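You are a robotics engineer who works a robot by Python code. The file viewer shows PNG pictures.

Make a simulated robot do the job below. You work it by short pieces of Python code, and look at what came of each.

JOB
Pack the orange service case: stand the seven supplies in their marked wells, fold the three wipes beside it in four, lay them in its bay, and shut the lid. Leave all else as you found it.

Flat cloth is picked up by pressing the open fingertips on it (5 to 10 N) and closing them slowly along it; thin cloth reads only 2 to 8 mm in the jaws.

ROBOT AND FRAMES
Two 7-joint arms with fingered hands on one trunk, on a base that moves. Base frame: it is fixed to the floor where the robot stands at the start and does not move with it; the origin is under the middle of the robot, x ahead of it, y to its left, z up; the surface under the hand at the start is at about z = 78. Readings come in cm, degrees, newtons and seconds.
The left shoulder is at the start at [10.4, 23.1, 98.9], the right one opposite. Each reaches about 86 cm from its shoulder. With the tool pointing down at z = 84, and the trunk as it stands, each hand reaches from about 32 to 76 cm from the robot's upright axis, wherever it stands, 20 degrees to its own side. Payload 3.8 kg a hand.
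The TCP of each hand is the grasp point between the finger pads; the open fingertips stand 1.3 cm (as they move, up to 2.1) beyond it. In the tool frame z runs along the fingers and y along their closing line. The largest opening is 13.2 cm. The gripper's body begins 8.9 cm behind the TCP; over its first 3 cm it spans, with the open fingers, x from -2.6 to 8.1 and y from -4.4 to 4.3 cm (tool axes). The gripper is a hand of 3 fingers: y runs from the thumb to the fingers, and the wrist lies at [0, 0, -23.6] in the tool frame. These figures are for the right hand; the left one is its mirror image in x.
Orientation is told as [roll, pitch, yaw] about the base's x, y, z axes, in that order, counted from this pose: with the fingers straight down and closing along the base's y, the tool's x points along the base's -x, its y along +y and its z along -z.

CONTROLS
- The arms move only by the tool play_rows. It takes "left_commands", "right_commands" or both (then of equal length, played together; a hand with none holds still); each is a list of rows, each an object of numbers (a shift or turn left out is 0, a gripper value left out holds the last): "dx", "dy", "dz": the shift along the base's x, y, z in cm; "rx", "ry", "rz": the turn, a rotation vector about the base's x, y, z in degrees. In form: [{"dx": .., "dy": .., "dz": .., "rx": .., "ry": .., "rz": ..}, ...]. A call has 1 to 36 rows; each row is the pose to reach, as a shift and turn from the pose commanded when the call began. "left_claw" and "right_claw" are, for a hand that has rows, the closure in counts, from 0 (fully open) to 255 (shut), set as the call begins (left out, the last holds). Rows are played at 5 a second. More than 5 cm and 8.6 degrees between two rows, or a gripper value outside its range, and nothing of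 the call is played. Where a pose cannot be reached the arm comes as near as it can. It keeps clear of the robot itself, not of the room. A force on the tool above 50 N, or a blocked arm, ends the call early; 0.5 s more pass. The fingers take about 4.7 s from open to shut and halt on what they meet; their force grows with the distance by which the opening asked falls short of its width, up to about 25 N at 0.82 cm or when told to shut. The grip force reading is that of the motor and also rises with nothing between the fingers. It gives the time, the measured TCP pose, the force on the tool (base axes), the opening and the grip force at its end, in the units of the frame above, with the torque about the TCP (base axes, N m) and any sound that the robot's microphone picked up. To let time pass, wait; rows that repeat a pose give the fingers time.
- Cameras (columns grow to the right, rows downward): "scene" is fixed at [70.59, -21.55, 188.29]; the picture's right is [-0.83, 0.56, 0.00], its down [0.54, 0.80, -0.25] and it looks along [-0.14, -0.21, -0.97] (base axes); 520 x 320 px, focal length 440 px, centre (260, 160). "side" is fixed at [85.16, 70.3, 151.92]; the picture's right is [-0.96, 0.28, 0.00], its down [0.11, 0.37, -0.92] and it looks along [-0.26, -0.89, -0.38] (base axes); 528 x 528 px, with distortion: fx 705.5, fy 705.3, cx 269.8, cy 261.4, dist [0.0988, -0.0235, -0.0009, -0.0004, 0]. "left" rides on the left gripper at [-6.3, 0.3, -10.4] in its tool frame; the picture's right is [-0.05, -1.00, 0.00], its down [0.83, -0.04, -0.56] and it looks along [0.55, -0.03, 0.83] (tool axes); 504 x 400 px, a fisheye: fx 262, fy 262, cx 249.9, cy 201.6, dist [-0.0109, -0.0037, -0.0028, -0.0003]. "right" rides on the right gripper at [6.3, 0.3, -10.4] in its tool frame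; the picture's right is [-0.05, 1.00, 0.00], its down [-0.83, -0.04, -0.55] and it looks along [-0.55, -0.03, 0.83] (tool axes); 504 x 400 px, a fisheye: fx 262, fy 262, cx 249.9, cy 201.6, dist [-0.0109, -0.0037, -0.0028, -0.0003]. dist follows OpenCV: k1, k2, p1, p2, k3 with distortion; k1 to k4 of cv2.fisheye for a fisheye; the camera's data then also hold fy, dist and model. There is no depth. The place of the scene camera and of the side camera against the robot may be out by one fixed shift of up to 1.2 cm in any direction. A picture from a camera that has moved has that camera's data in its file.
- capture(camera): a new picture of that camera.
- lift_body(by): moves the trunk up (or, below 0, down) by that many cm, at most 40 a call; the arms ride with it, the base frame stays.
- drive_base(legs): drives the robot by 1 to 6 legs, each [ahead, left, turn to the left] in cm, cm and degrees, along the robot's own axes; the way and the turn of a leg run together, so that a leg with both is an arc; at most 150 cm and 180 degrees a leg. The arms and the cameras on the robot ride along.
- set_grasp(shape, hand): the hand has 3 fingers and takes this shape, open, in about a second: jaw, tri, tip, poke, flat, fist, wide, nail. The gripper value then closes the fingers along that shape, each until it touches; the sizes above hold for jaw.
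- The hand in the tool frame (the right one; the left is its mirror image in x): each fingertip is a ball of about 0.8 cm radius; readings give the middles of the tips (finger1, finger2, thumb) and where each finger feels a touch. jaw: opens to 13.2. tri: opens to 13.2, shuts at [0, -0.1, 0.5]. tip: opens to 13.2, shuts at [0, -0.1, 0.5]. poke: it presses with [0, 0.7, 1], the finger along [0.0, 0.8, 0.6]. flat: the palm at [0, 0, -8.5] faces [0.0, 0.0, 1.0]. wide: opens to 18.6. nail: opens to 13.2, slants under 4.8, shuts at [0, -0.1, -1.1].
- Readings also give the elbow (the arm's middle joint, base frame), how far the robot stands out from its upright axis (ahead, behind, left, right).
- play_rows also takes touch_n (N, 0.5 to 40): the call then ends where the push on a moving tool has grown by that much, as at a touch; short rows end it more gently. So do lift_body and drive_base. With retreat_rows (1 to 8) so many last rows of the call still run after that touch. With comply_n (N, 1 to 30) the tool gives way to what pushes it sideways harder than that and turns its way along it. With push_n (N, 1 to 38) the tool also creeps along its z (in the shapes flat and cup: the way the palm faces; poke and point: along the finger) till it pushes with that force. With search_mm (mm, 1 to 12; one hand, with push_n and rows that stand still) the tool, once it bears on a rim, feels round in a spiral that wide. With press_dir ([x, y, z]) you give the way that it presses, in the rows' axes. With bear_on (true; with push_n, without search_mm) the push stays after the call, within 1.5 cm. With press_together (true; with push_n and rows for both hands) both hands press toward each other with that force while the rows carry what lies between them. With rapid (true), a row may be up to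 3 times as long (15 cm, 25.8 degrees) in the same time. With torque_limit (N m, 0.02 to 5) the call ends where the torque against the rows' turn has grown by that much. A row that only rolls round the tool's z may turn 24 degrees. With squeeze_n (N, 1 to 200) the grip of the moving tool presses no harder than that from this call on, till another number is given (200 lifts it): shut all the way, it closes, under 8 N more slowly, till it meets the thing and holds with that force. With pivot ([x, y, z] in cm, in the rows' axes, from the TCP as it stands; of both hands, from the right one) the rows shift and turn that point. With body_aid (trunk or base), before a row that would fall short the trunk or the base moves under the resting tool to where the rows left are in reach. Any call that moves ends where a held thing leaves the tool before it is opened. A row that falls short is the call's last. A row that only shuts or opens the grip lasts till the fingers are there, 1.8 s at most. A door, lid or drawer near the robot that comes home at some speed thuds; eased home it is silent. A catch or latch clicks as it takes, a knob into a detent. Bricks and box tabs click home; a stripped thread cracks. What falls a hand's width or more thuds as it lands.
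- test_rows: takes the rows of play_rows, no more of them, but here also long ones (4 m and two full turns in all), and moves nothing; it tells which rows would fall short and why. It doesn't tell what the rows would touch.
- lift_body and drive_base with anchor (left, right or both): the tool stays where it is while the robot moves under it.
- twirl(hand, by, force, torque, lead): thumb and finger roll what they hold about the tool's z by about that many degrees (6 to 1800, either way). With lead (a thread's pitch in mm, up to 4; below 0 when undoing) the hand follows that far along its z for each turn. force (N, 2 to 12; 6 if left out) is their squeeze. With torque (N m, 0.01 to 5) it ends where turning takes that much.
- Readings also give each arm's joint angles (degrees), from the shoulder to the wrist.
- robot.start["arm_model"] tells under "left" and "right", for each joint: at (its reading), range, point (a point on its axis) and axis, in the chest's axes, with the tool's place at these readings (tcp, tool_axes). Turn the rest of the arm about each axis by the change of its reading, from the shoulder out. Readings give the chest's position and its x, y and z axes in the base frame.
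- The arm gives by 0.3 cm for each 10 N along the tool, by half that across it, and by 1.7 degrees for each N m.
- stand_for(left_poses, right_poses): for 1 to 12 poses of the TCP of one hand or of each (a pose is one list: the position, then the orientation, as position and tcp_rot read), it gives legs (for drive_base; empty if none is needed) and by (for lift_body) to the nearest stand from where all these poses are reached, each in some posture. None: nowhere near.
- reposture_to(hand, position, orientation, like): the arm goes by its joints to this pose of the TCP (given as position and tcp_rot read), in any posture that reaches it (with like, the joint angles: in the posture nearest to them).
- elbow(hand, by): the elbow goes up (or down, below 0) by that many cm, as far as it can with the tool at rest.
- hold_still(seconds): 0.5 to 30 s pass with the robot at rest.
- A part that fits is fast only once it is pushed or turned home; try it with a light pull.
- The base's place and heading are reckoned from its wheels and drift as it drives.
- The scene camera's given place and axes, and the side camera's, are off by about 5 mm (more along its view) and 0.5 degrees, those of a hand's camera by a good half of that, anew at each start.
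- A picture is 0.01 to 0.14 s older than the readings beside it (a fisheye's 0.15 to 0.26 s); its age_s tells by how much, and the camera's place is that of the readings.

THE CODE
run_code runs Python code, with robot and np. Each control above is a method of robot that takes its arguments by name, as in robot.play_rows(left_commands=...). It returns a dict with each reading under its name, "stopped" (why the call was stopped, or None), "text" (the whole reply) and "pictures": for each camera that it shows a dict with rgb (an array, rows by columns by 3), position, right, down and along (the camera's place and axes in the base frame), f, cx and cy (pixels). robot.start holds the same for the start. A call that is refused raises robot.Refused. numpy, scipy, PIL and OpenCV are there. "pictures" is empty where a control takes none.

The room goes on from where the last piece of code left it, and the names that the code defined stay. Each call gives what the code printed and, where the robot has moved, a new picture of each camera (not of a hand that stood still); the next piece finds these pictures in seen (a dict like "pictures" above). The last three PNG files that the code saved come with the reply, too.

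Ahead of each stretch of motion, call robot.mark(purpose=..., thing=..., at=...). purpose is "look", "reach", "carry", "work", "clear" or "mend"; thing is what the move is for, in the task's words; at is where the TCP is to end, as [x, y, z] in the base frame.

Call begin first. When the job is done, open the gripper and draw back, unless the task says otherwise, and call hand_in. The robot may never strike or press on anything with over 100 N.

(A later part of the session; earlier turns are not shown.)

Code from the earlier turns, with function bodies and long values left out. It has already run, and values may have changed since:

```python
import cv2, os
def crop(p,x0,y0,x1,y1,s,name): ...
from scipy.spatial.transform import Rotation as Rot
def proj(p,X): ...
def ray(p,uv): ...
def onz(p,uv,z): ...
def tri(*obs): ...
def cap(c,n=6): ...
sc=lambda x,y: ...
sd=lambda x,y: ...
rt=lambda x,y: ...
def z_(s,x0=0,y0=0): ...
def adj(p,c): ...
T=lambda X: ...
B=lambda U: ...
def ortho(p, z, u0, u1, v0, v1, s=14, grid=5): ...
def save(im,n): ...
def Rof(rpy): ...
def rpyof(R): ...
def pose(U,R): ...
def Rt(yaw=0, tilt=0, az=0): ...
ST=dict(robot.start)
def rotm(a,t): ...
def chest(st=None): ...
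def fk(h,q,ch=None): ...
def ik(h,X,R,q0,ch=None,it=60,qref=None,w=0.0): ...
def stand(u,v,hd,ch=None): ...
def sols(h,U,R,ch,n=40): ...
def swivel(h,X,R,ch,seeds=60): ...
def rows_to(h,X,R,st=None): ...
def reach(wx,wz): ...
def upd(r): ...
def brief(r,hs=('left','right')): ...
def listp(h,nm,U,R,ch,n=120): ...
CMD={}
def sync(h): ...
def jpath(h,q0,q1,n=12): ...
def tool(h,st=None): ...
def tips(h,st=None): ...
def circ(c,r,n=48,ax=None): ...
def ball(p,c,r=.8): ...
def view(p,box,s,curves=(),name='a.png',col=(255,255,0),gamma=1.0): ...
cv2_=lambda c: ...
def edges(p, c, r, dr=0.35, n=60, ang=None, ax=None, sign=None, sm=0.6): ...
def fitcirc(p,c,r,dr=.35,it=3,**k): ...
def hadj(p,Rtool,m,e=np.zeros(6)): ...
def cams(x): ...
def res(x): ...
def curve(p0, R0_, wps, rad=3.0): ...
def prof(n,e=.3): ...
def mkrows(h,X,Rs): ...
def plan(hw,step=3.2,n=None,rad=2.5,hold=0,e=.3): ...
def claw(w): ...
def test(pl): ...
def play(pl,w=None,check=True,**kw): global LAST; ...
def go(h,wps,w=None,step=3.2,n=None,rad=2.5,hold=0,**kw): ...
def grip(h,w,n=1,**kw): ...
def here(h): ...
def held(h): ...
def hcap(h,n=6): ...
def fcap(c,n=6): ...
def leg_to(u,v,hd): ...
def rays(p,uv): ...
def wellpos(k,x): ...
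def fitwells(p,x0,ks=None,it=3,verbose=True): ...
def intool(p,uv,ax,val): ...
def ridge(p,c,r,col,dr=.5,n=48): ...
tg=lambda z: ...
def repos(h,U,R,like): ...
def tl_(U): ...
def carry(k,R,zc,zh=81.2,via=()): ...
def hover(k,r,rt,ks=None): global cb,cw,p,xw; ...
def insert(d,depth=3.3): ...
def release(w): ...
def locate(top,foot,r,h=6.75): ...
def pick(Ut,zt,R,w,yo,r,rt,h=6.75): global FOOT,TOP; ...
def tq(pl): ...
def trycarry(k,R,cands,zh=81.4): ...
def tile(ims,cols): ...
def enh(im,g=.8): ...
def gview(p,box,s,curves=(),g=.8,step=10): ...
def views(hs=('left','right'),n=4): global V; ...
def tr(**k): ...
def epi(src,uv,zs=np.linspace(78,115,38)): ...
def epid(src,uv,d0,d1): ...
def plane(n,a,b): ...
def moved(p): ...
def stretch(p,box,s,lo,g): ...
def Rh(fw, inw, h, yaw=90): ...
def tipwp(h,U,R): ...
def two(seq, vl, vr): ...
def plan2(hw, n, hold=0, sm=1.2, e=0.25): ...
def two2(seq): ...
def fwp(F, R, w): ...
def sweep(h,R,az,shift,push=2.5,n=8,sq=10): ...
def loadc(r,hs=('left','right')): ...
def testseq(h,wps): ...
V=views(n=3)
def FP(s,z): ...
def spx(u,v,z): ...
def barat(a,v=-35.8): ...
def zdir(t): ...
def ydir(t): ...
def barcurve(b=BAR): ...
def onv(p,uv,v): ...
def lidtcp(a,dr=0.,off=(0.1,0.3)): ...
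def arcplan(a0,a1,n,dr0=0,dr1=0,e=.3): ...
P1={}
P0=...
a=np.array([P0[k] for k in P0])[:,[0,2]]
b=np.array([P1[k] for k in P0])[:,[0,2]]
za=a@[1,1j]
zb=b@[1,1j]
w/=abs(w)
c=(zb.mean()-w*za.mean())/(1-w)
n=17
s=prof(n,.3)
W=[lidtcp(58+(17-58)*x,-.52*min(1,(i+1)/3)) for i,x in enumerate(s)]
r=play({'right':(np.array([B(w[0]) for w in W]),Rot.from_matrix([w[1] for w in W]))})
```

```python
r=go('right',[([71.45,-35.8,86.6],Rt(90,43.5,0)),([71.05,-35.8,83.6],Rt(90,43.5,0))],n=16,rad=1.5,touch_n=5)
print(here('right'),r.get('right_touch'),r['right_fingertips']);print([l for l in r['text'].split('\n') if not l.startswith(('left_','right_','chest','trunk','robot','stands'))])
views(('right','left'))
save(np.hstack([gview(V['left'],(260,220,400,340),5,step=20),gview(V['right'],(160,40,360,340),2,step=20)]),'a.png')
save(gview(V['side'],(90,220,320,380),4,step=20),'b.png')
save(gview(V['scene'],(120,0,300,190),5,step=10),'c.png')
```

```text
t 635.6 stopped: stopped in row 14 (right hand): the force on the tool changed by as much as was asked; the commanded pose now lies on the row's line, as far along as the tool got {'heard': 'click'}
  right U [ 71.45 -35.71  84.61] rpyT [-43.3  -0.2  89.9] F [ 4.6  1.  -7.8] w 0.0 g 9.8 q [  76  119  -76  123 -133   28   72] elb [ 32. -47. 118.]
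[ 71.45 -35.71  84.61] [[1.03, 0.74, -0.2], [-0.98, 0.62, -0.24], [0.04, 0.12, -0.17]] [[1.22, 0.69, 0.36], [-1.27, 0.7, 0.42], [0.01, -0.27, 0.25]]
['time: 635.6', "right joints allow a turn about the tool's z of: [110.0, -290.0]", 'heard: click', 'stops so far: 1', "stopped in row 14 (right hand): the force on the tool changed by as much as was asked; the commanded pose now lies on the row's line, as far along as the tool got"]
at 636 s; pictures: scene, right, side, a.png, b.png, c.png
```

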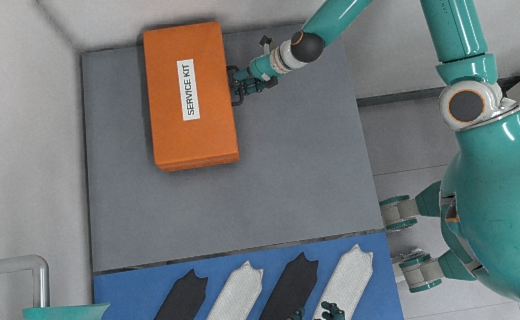

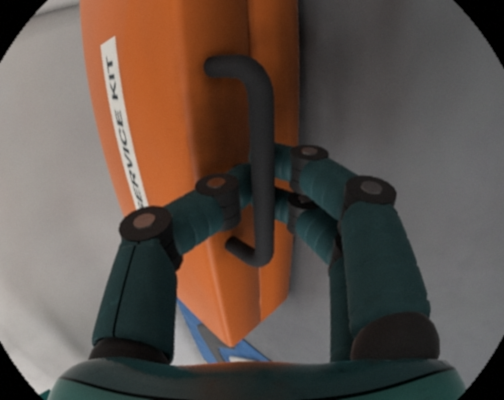

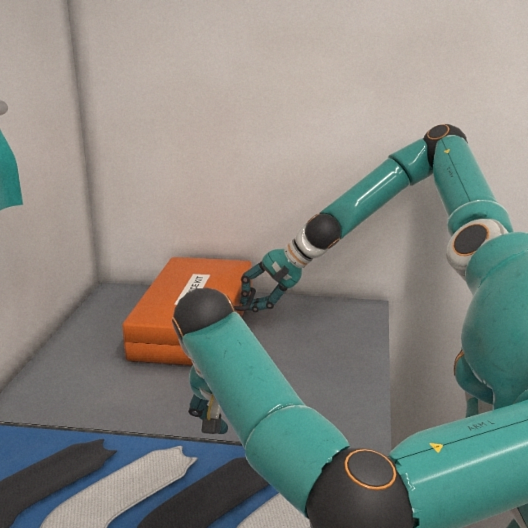

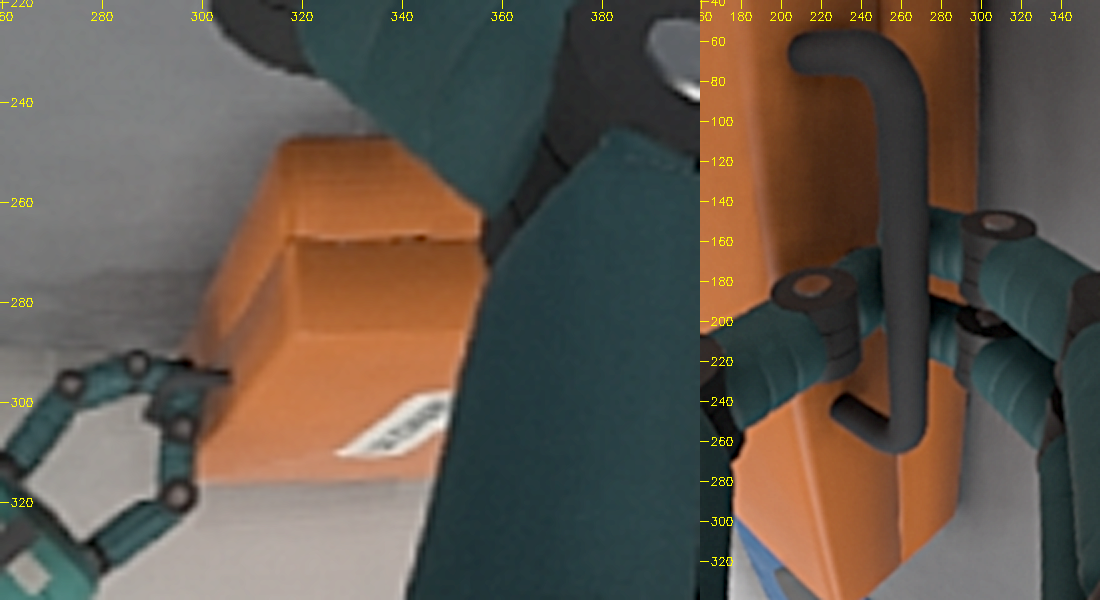

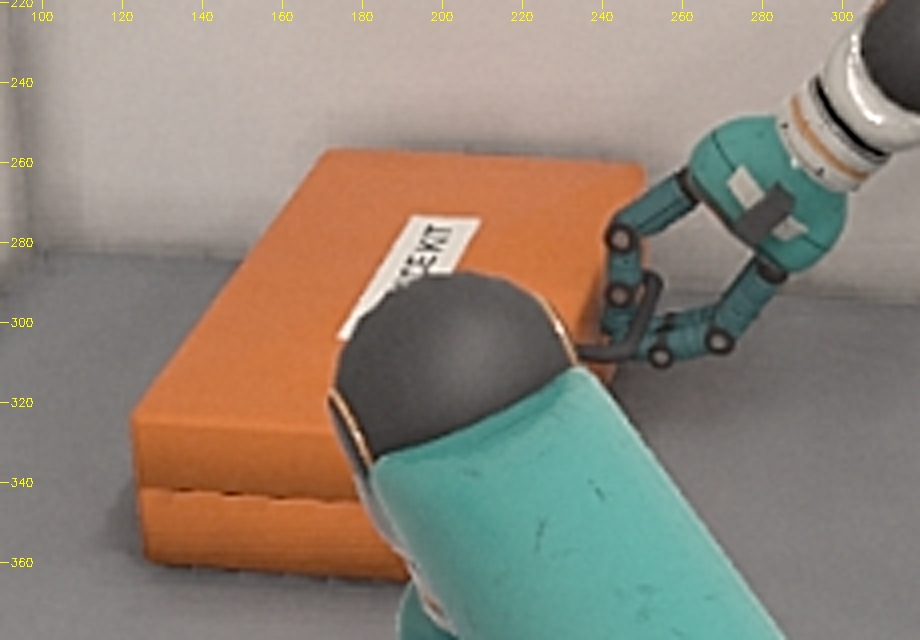

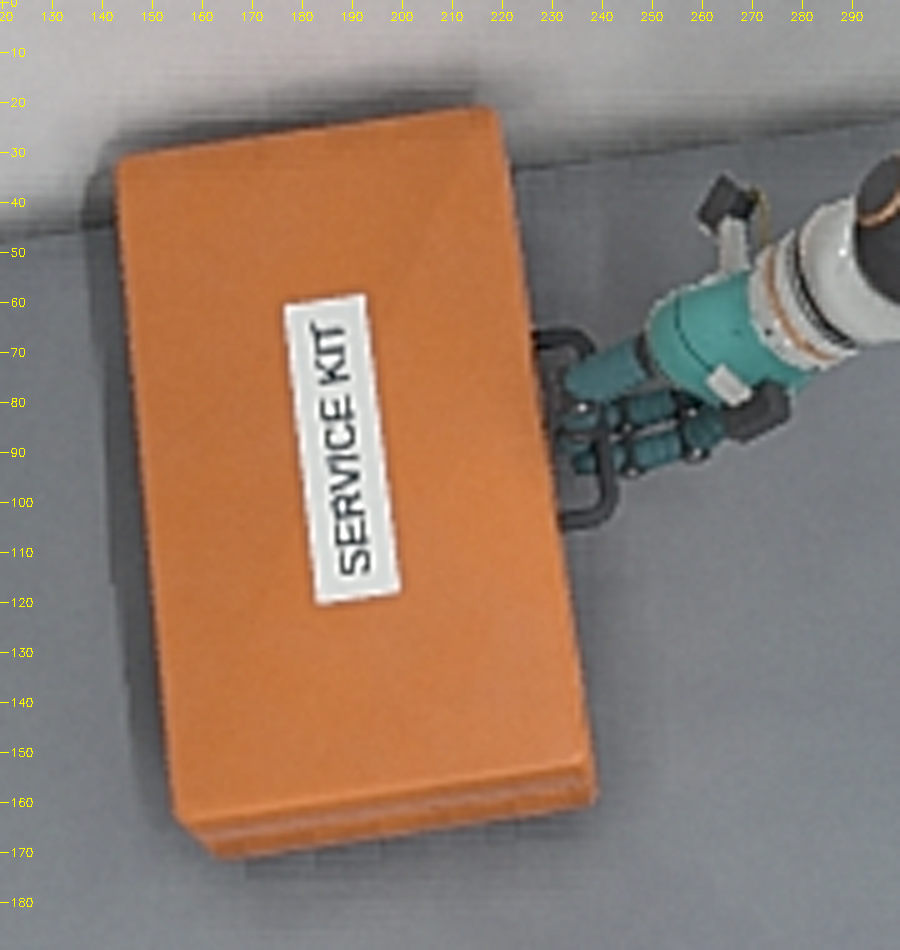

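```python
U0=here('right');t=43.3;Uend=np.array([62.,-34.,97.])
robot.mark(purpose='clear',thing='lid handle of the orange service case',at=[float(x) for x in B(Uend)])
ys=[.1,.22,.32,.38,.38,.38,.38,.38,.38];zs=[0,0,.1,.3,.7,1.4,2.4,3.4,4.0]
X=np.array([B(U0+y*ydir(t)-z*zdir(t)) for y,z in zip(ys,zs)])
r=play({'right':(X,Rot.from_matrix([CMD['right'][1]]*len(X)))},{'right':1.8})
print(r.get('right_touch'),r.get('heard'))
if not r['stopped'] and abs(r['right_ft_force'][2])<3:
    r=go('right',[(Uend,Rt(90,18,0))],w=9,n=11)
    print(r.get('heard'))
views(('right','left'))
save(np.hstack([gview(V['left'],(260,220,400,340),5,step=20),gview(V['right'],(0,40,300,340),2,step=20)]),'a.png')
save(gview(V['side'],(90,220,320,380),4,step=20),'b.png')
save(gview(V['scene'],(60,0,420,320),3,step=20),'c.png')
```

```text
t 637.9 stopped: None {}
  right U [ 68.23 -35.75  87.64] rpyT [-43.4  -0.1  89.8] F [-0.  -0.7  0.1] w 1.85 g 0.0 q [  76  128  -74  130 -128   27   69] elb [ 29. -46. 120.]
None None
t 640.3 stopped: None {}
  right U [ 61.79 -34.06  97.36] rpyT [-17.9   0.   90.3] F [-0.3 -0.   0.1] w 8.78 g 0.1 q [ 76 132 -47 121 -68  65  27] elb [ 27. -45. 123.]
None
at 640 s; pictures: scene, right, side, a.png, b.png, c.png
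```

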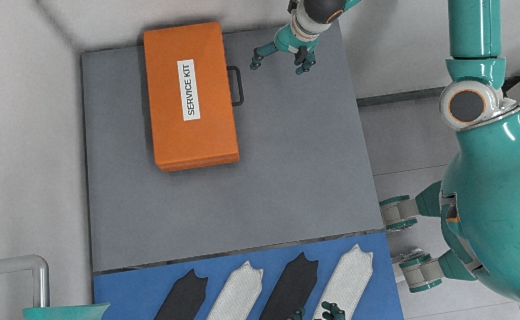

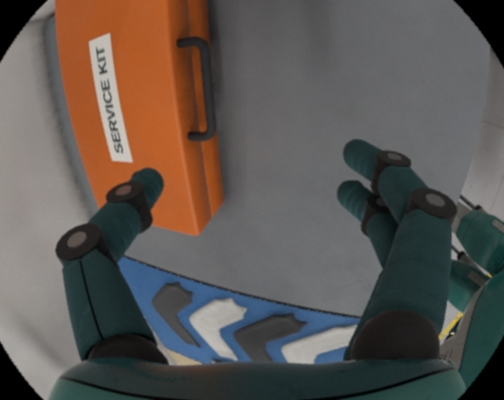

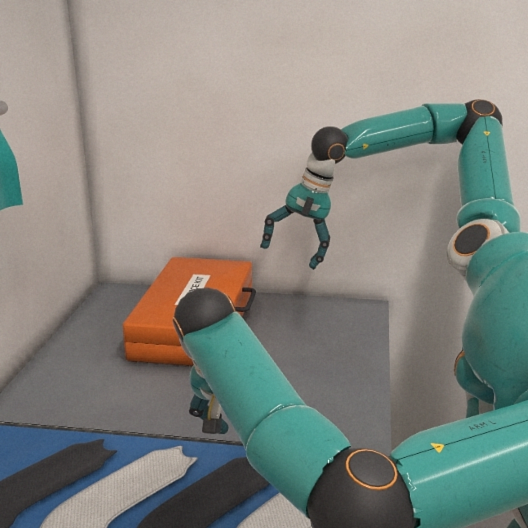

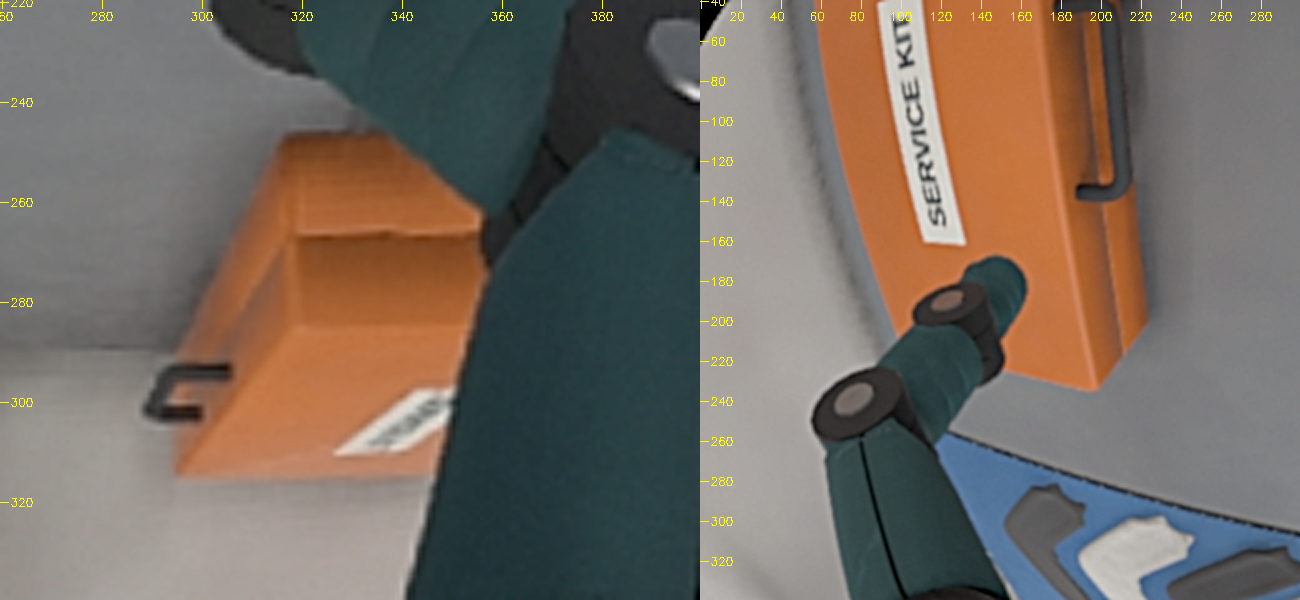

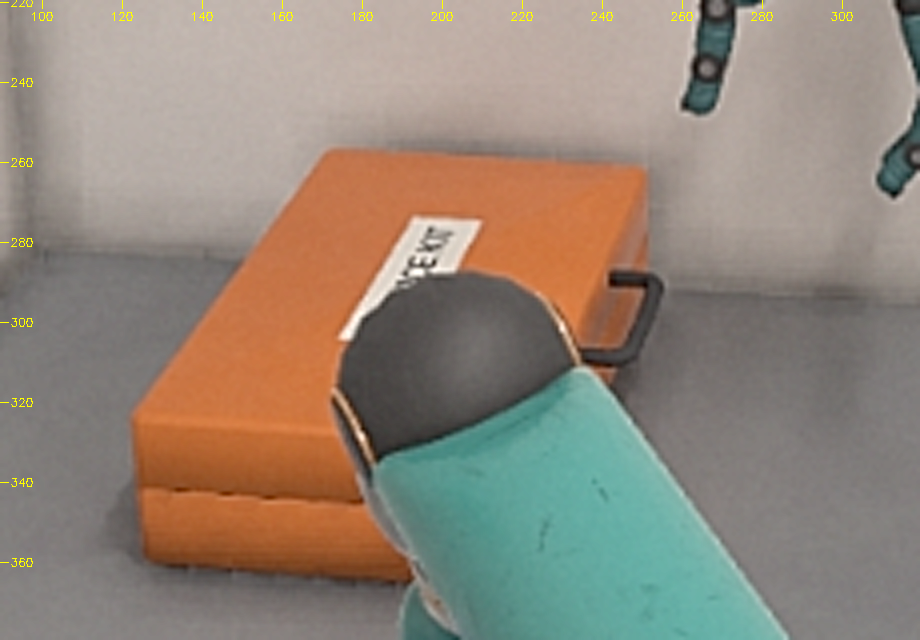

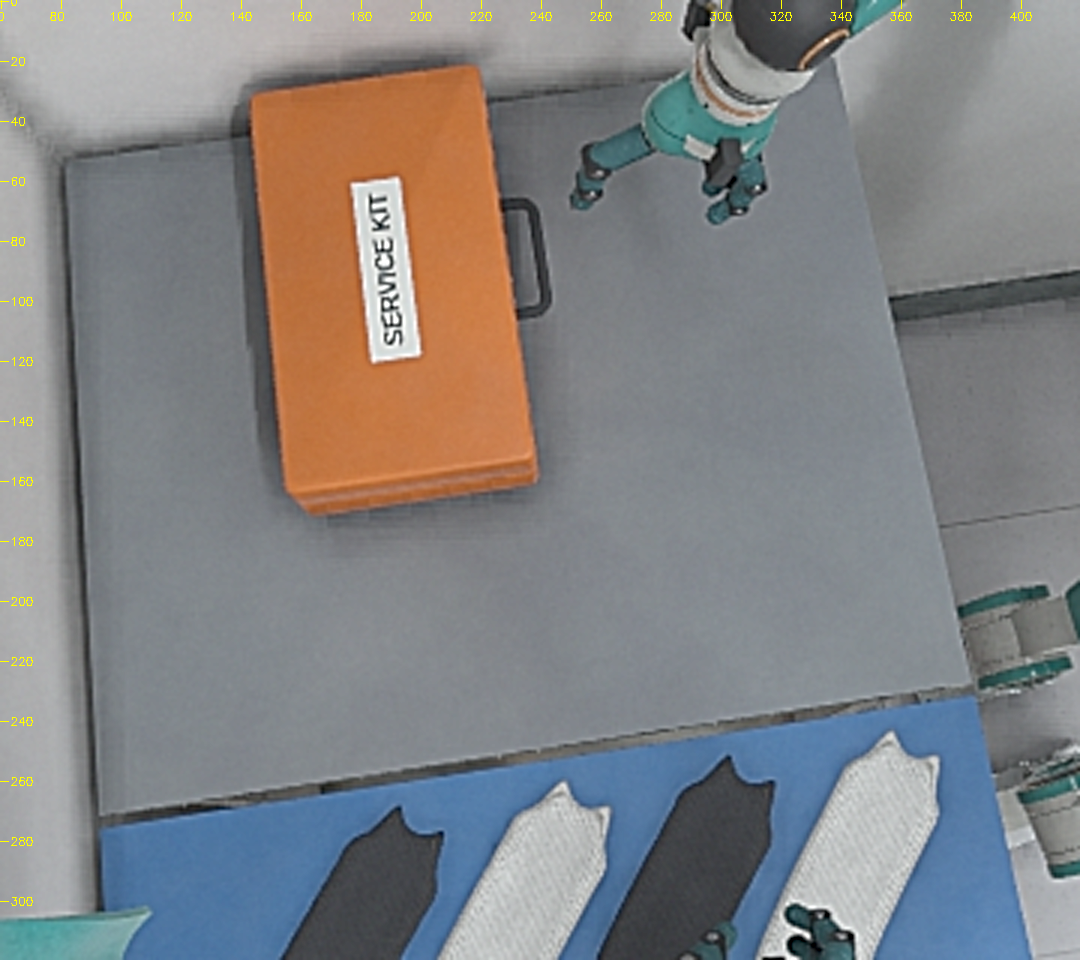

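```python
S0=robot.start['pictures']
up=lambda im,s:cv2.resize(enh(im),None,fx=s,fy=s,interpolation=cv2.INTER_CUBIC)
save(np.vstack([up(S0['scene']['rgb'],1.8),up(V['scene']['rgb'],1.8)]),'a.png')
save(np.hstack([up(S0['side']['rgb'],1.3),up(V['side']['rgb'],1.3)]),'b.png')
print([T(onz(V['scene'],uv,86.0)).round(1) for uv in [(155,162),(236.5,151.5),(219,21.5),(143,32)]])
print('lid top corners near hinge / far front',tr(scene=(155,162),side=(123,323.5)),tr(scene=(219,21.5),side=(250.5,261.5)),tr(scene=(143,32),side=(171,257)))
```

```text
[array([ 93.6, -19. ,  86. ]), array([ 74.1, -18.7,  86. ]), array([ 73.9, -54. ,  86. ]), array([ 93.6, -53.9,  86. ])]
lid top corners near hinge / far front (array([ 93.69, -19.04,  85.72]), [0.01, 0.01]) (array([ 73.95, -53.99,  85.9 ]), [0.09, 0.09]) (array([ 93.7 , -54.02,  85.74]), [0.04, 0.04])
at 640 s; pictures: a.png, b.png
```

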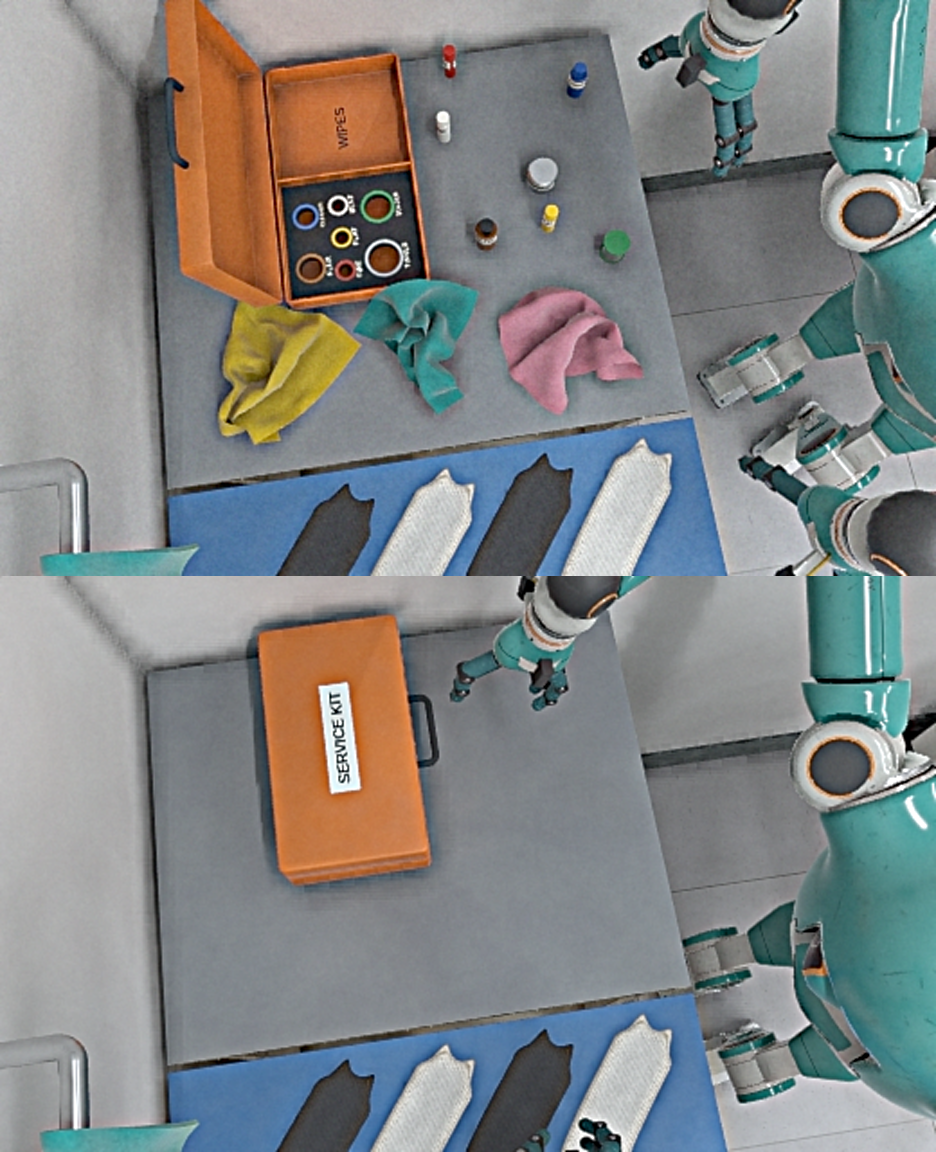

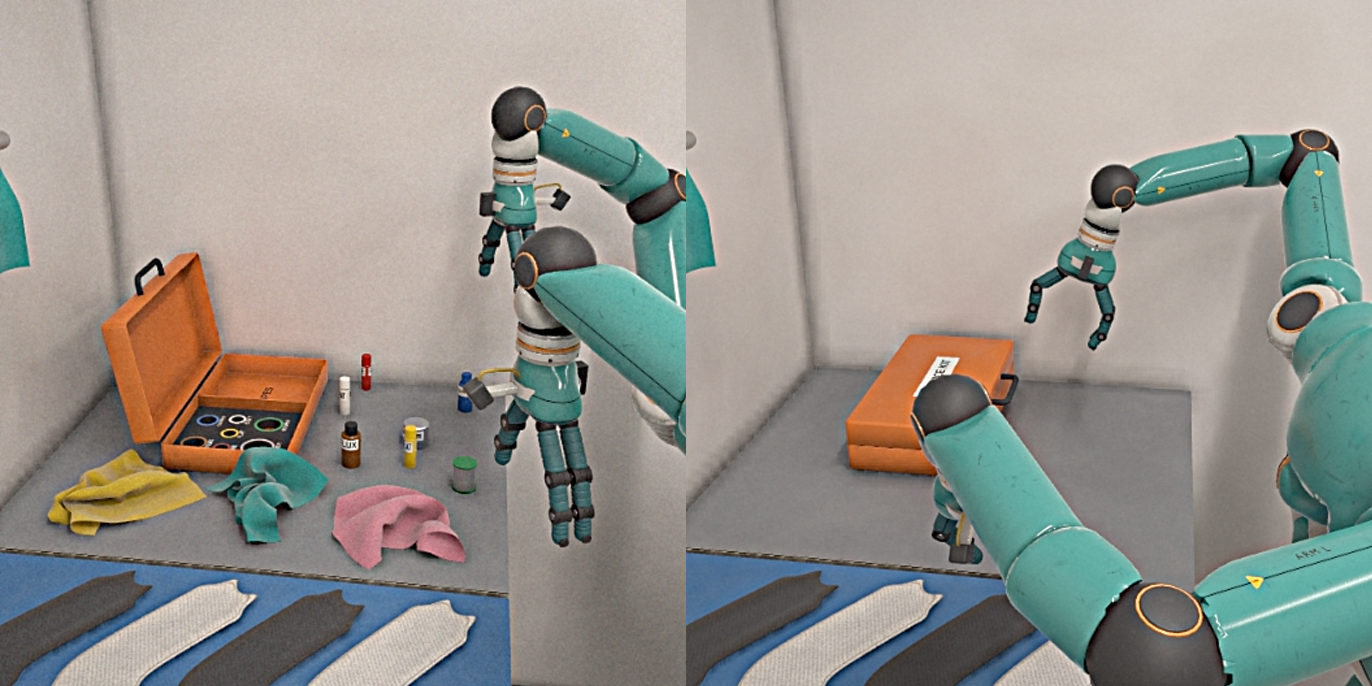

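Request:
hand_in()

```text
Handed in.
```

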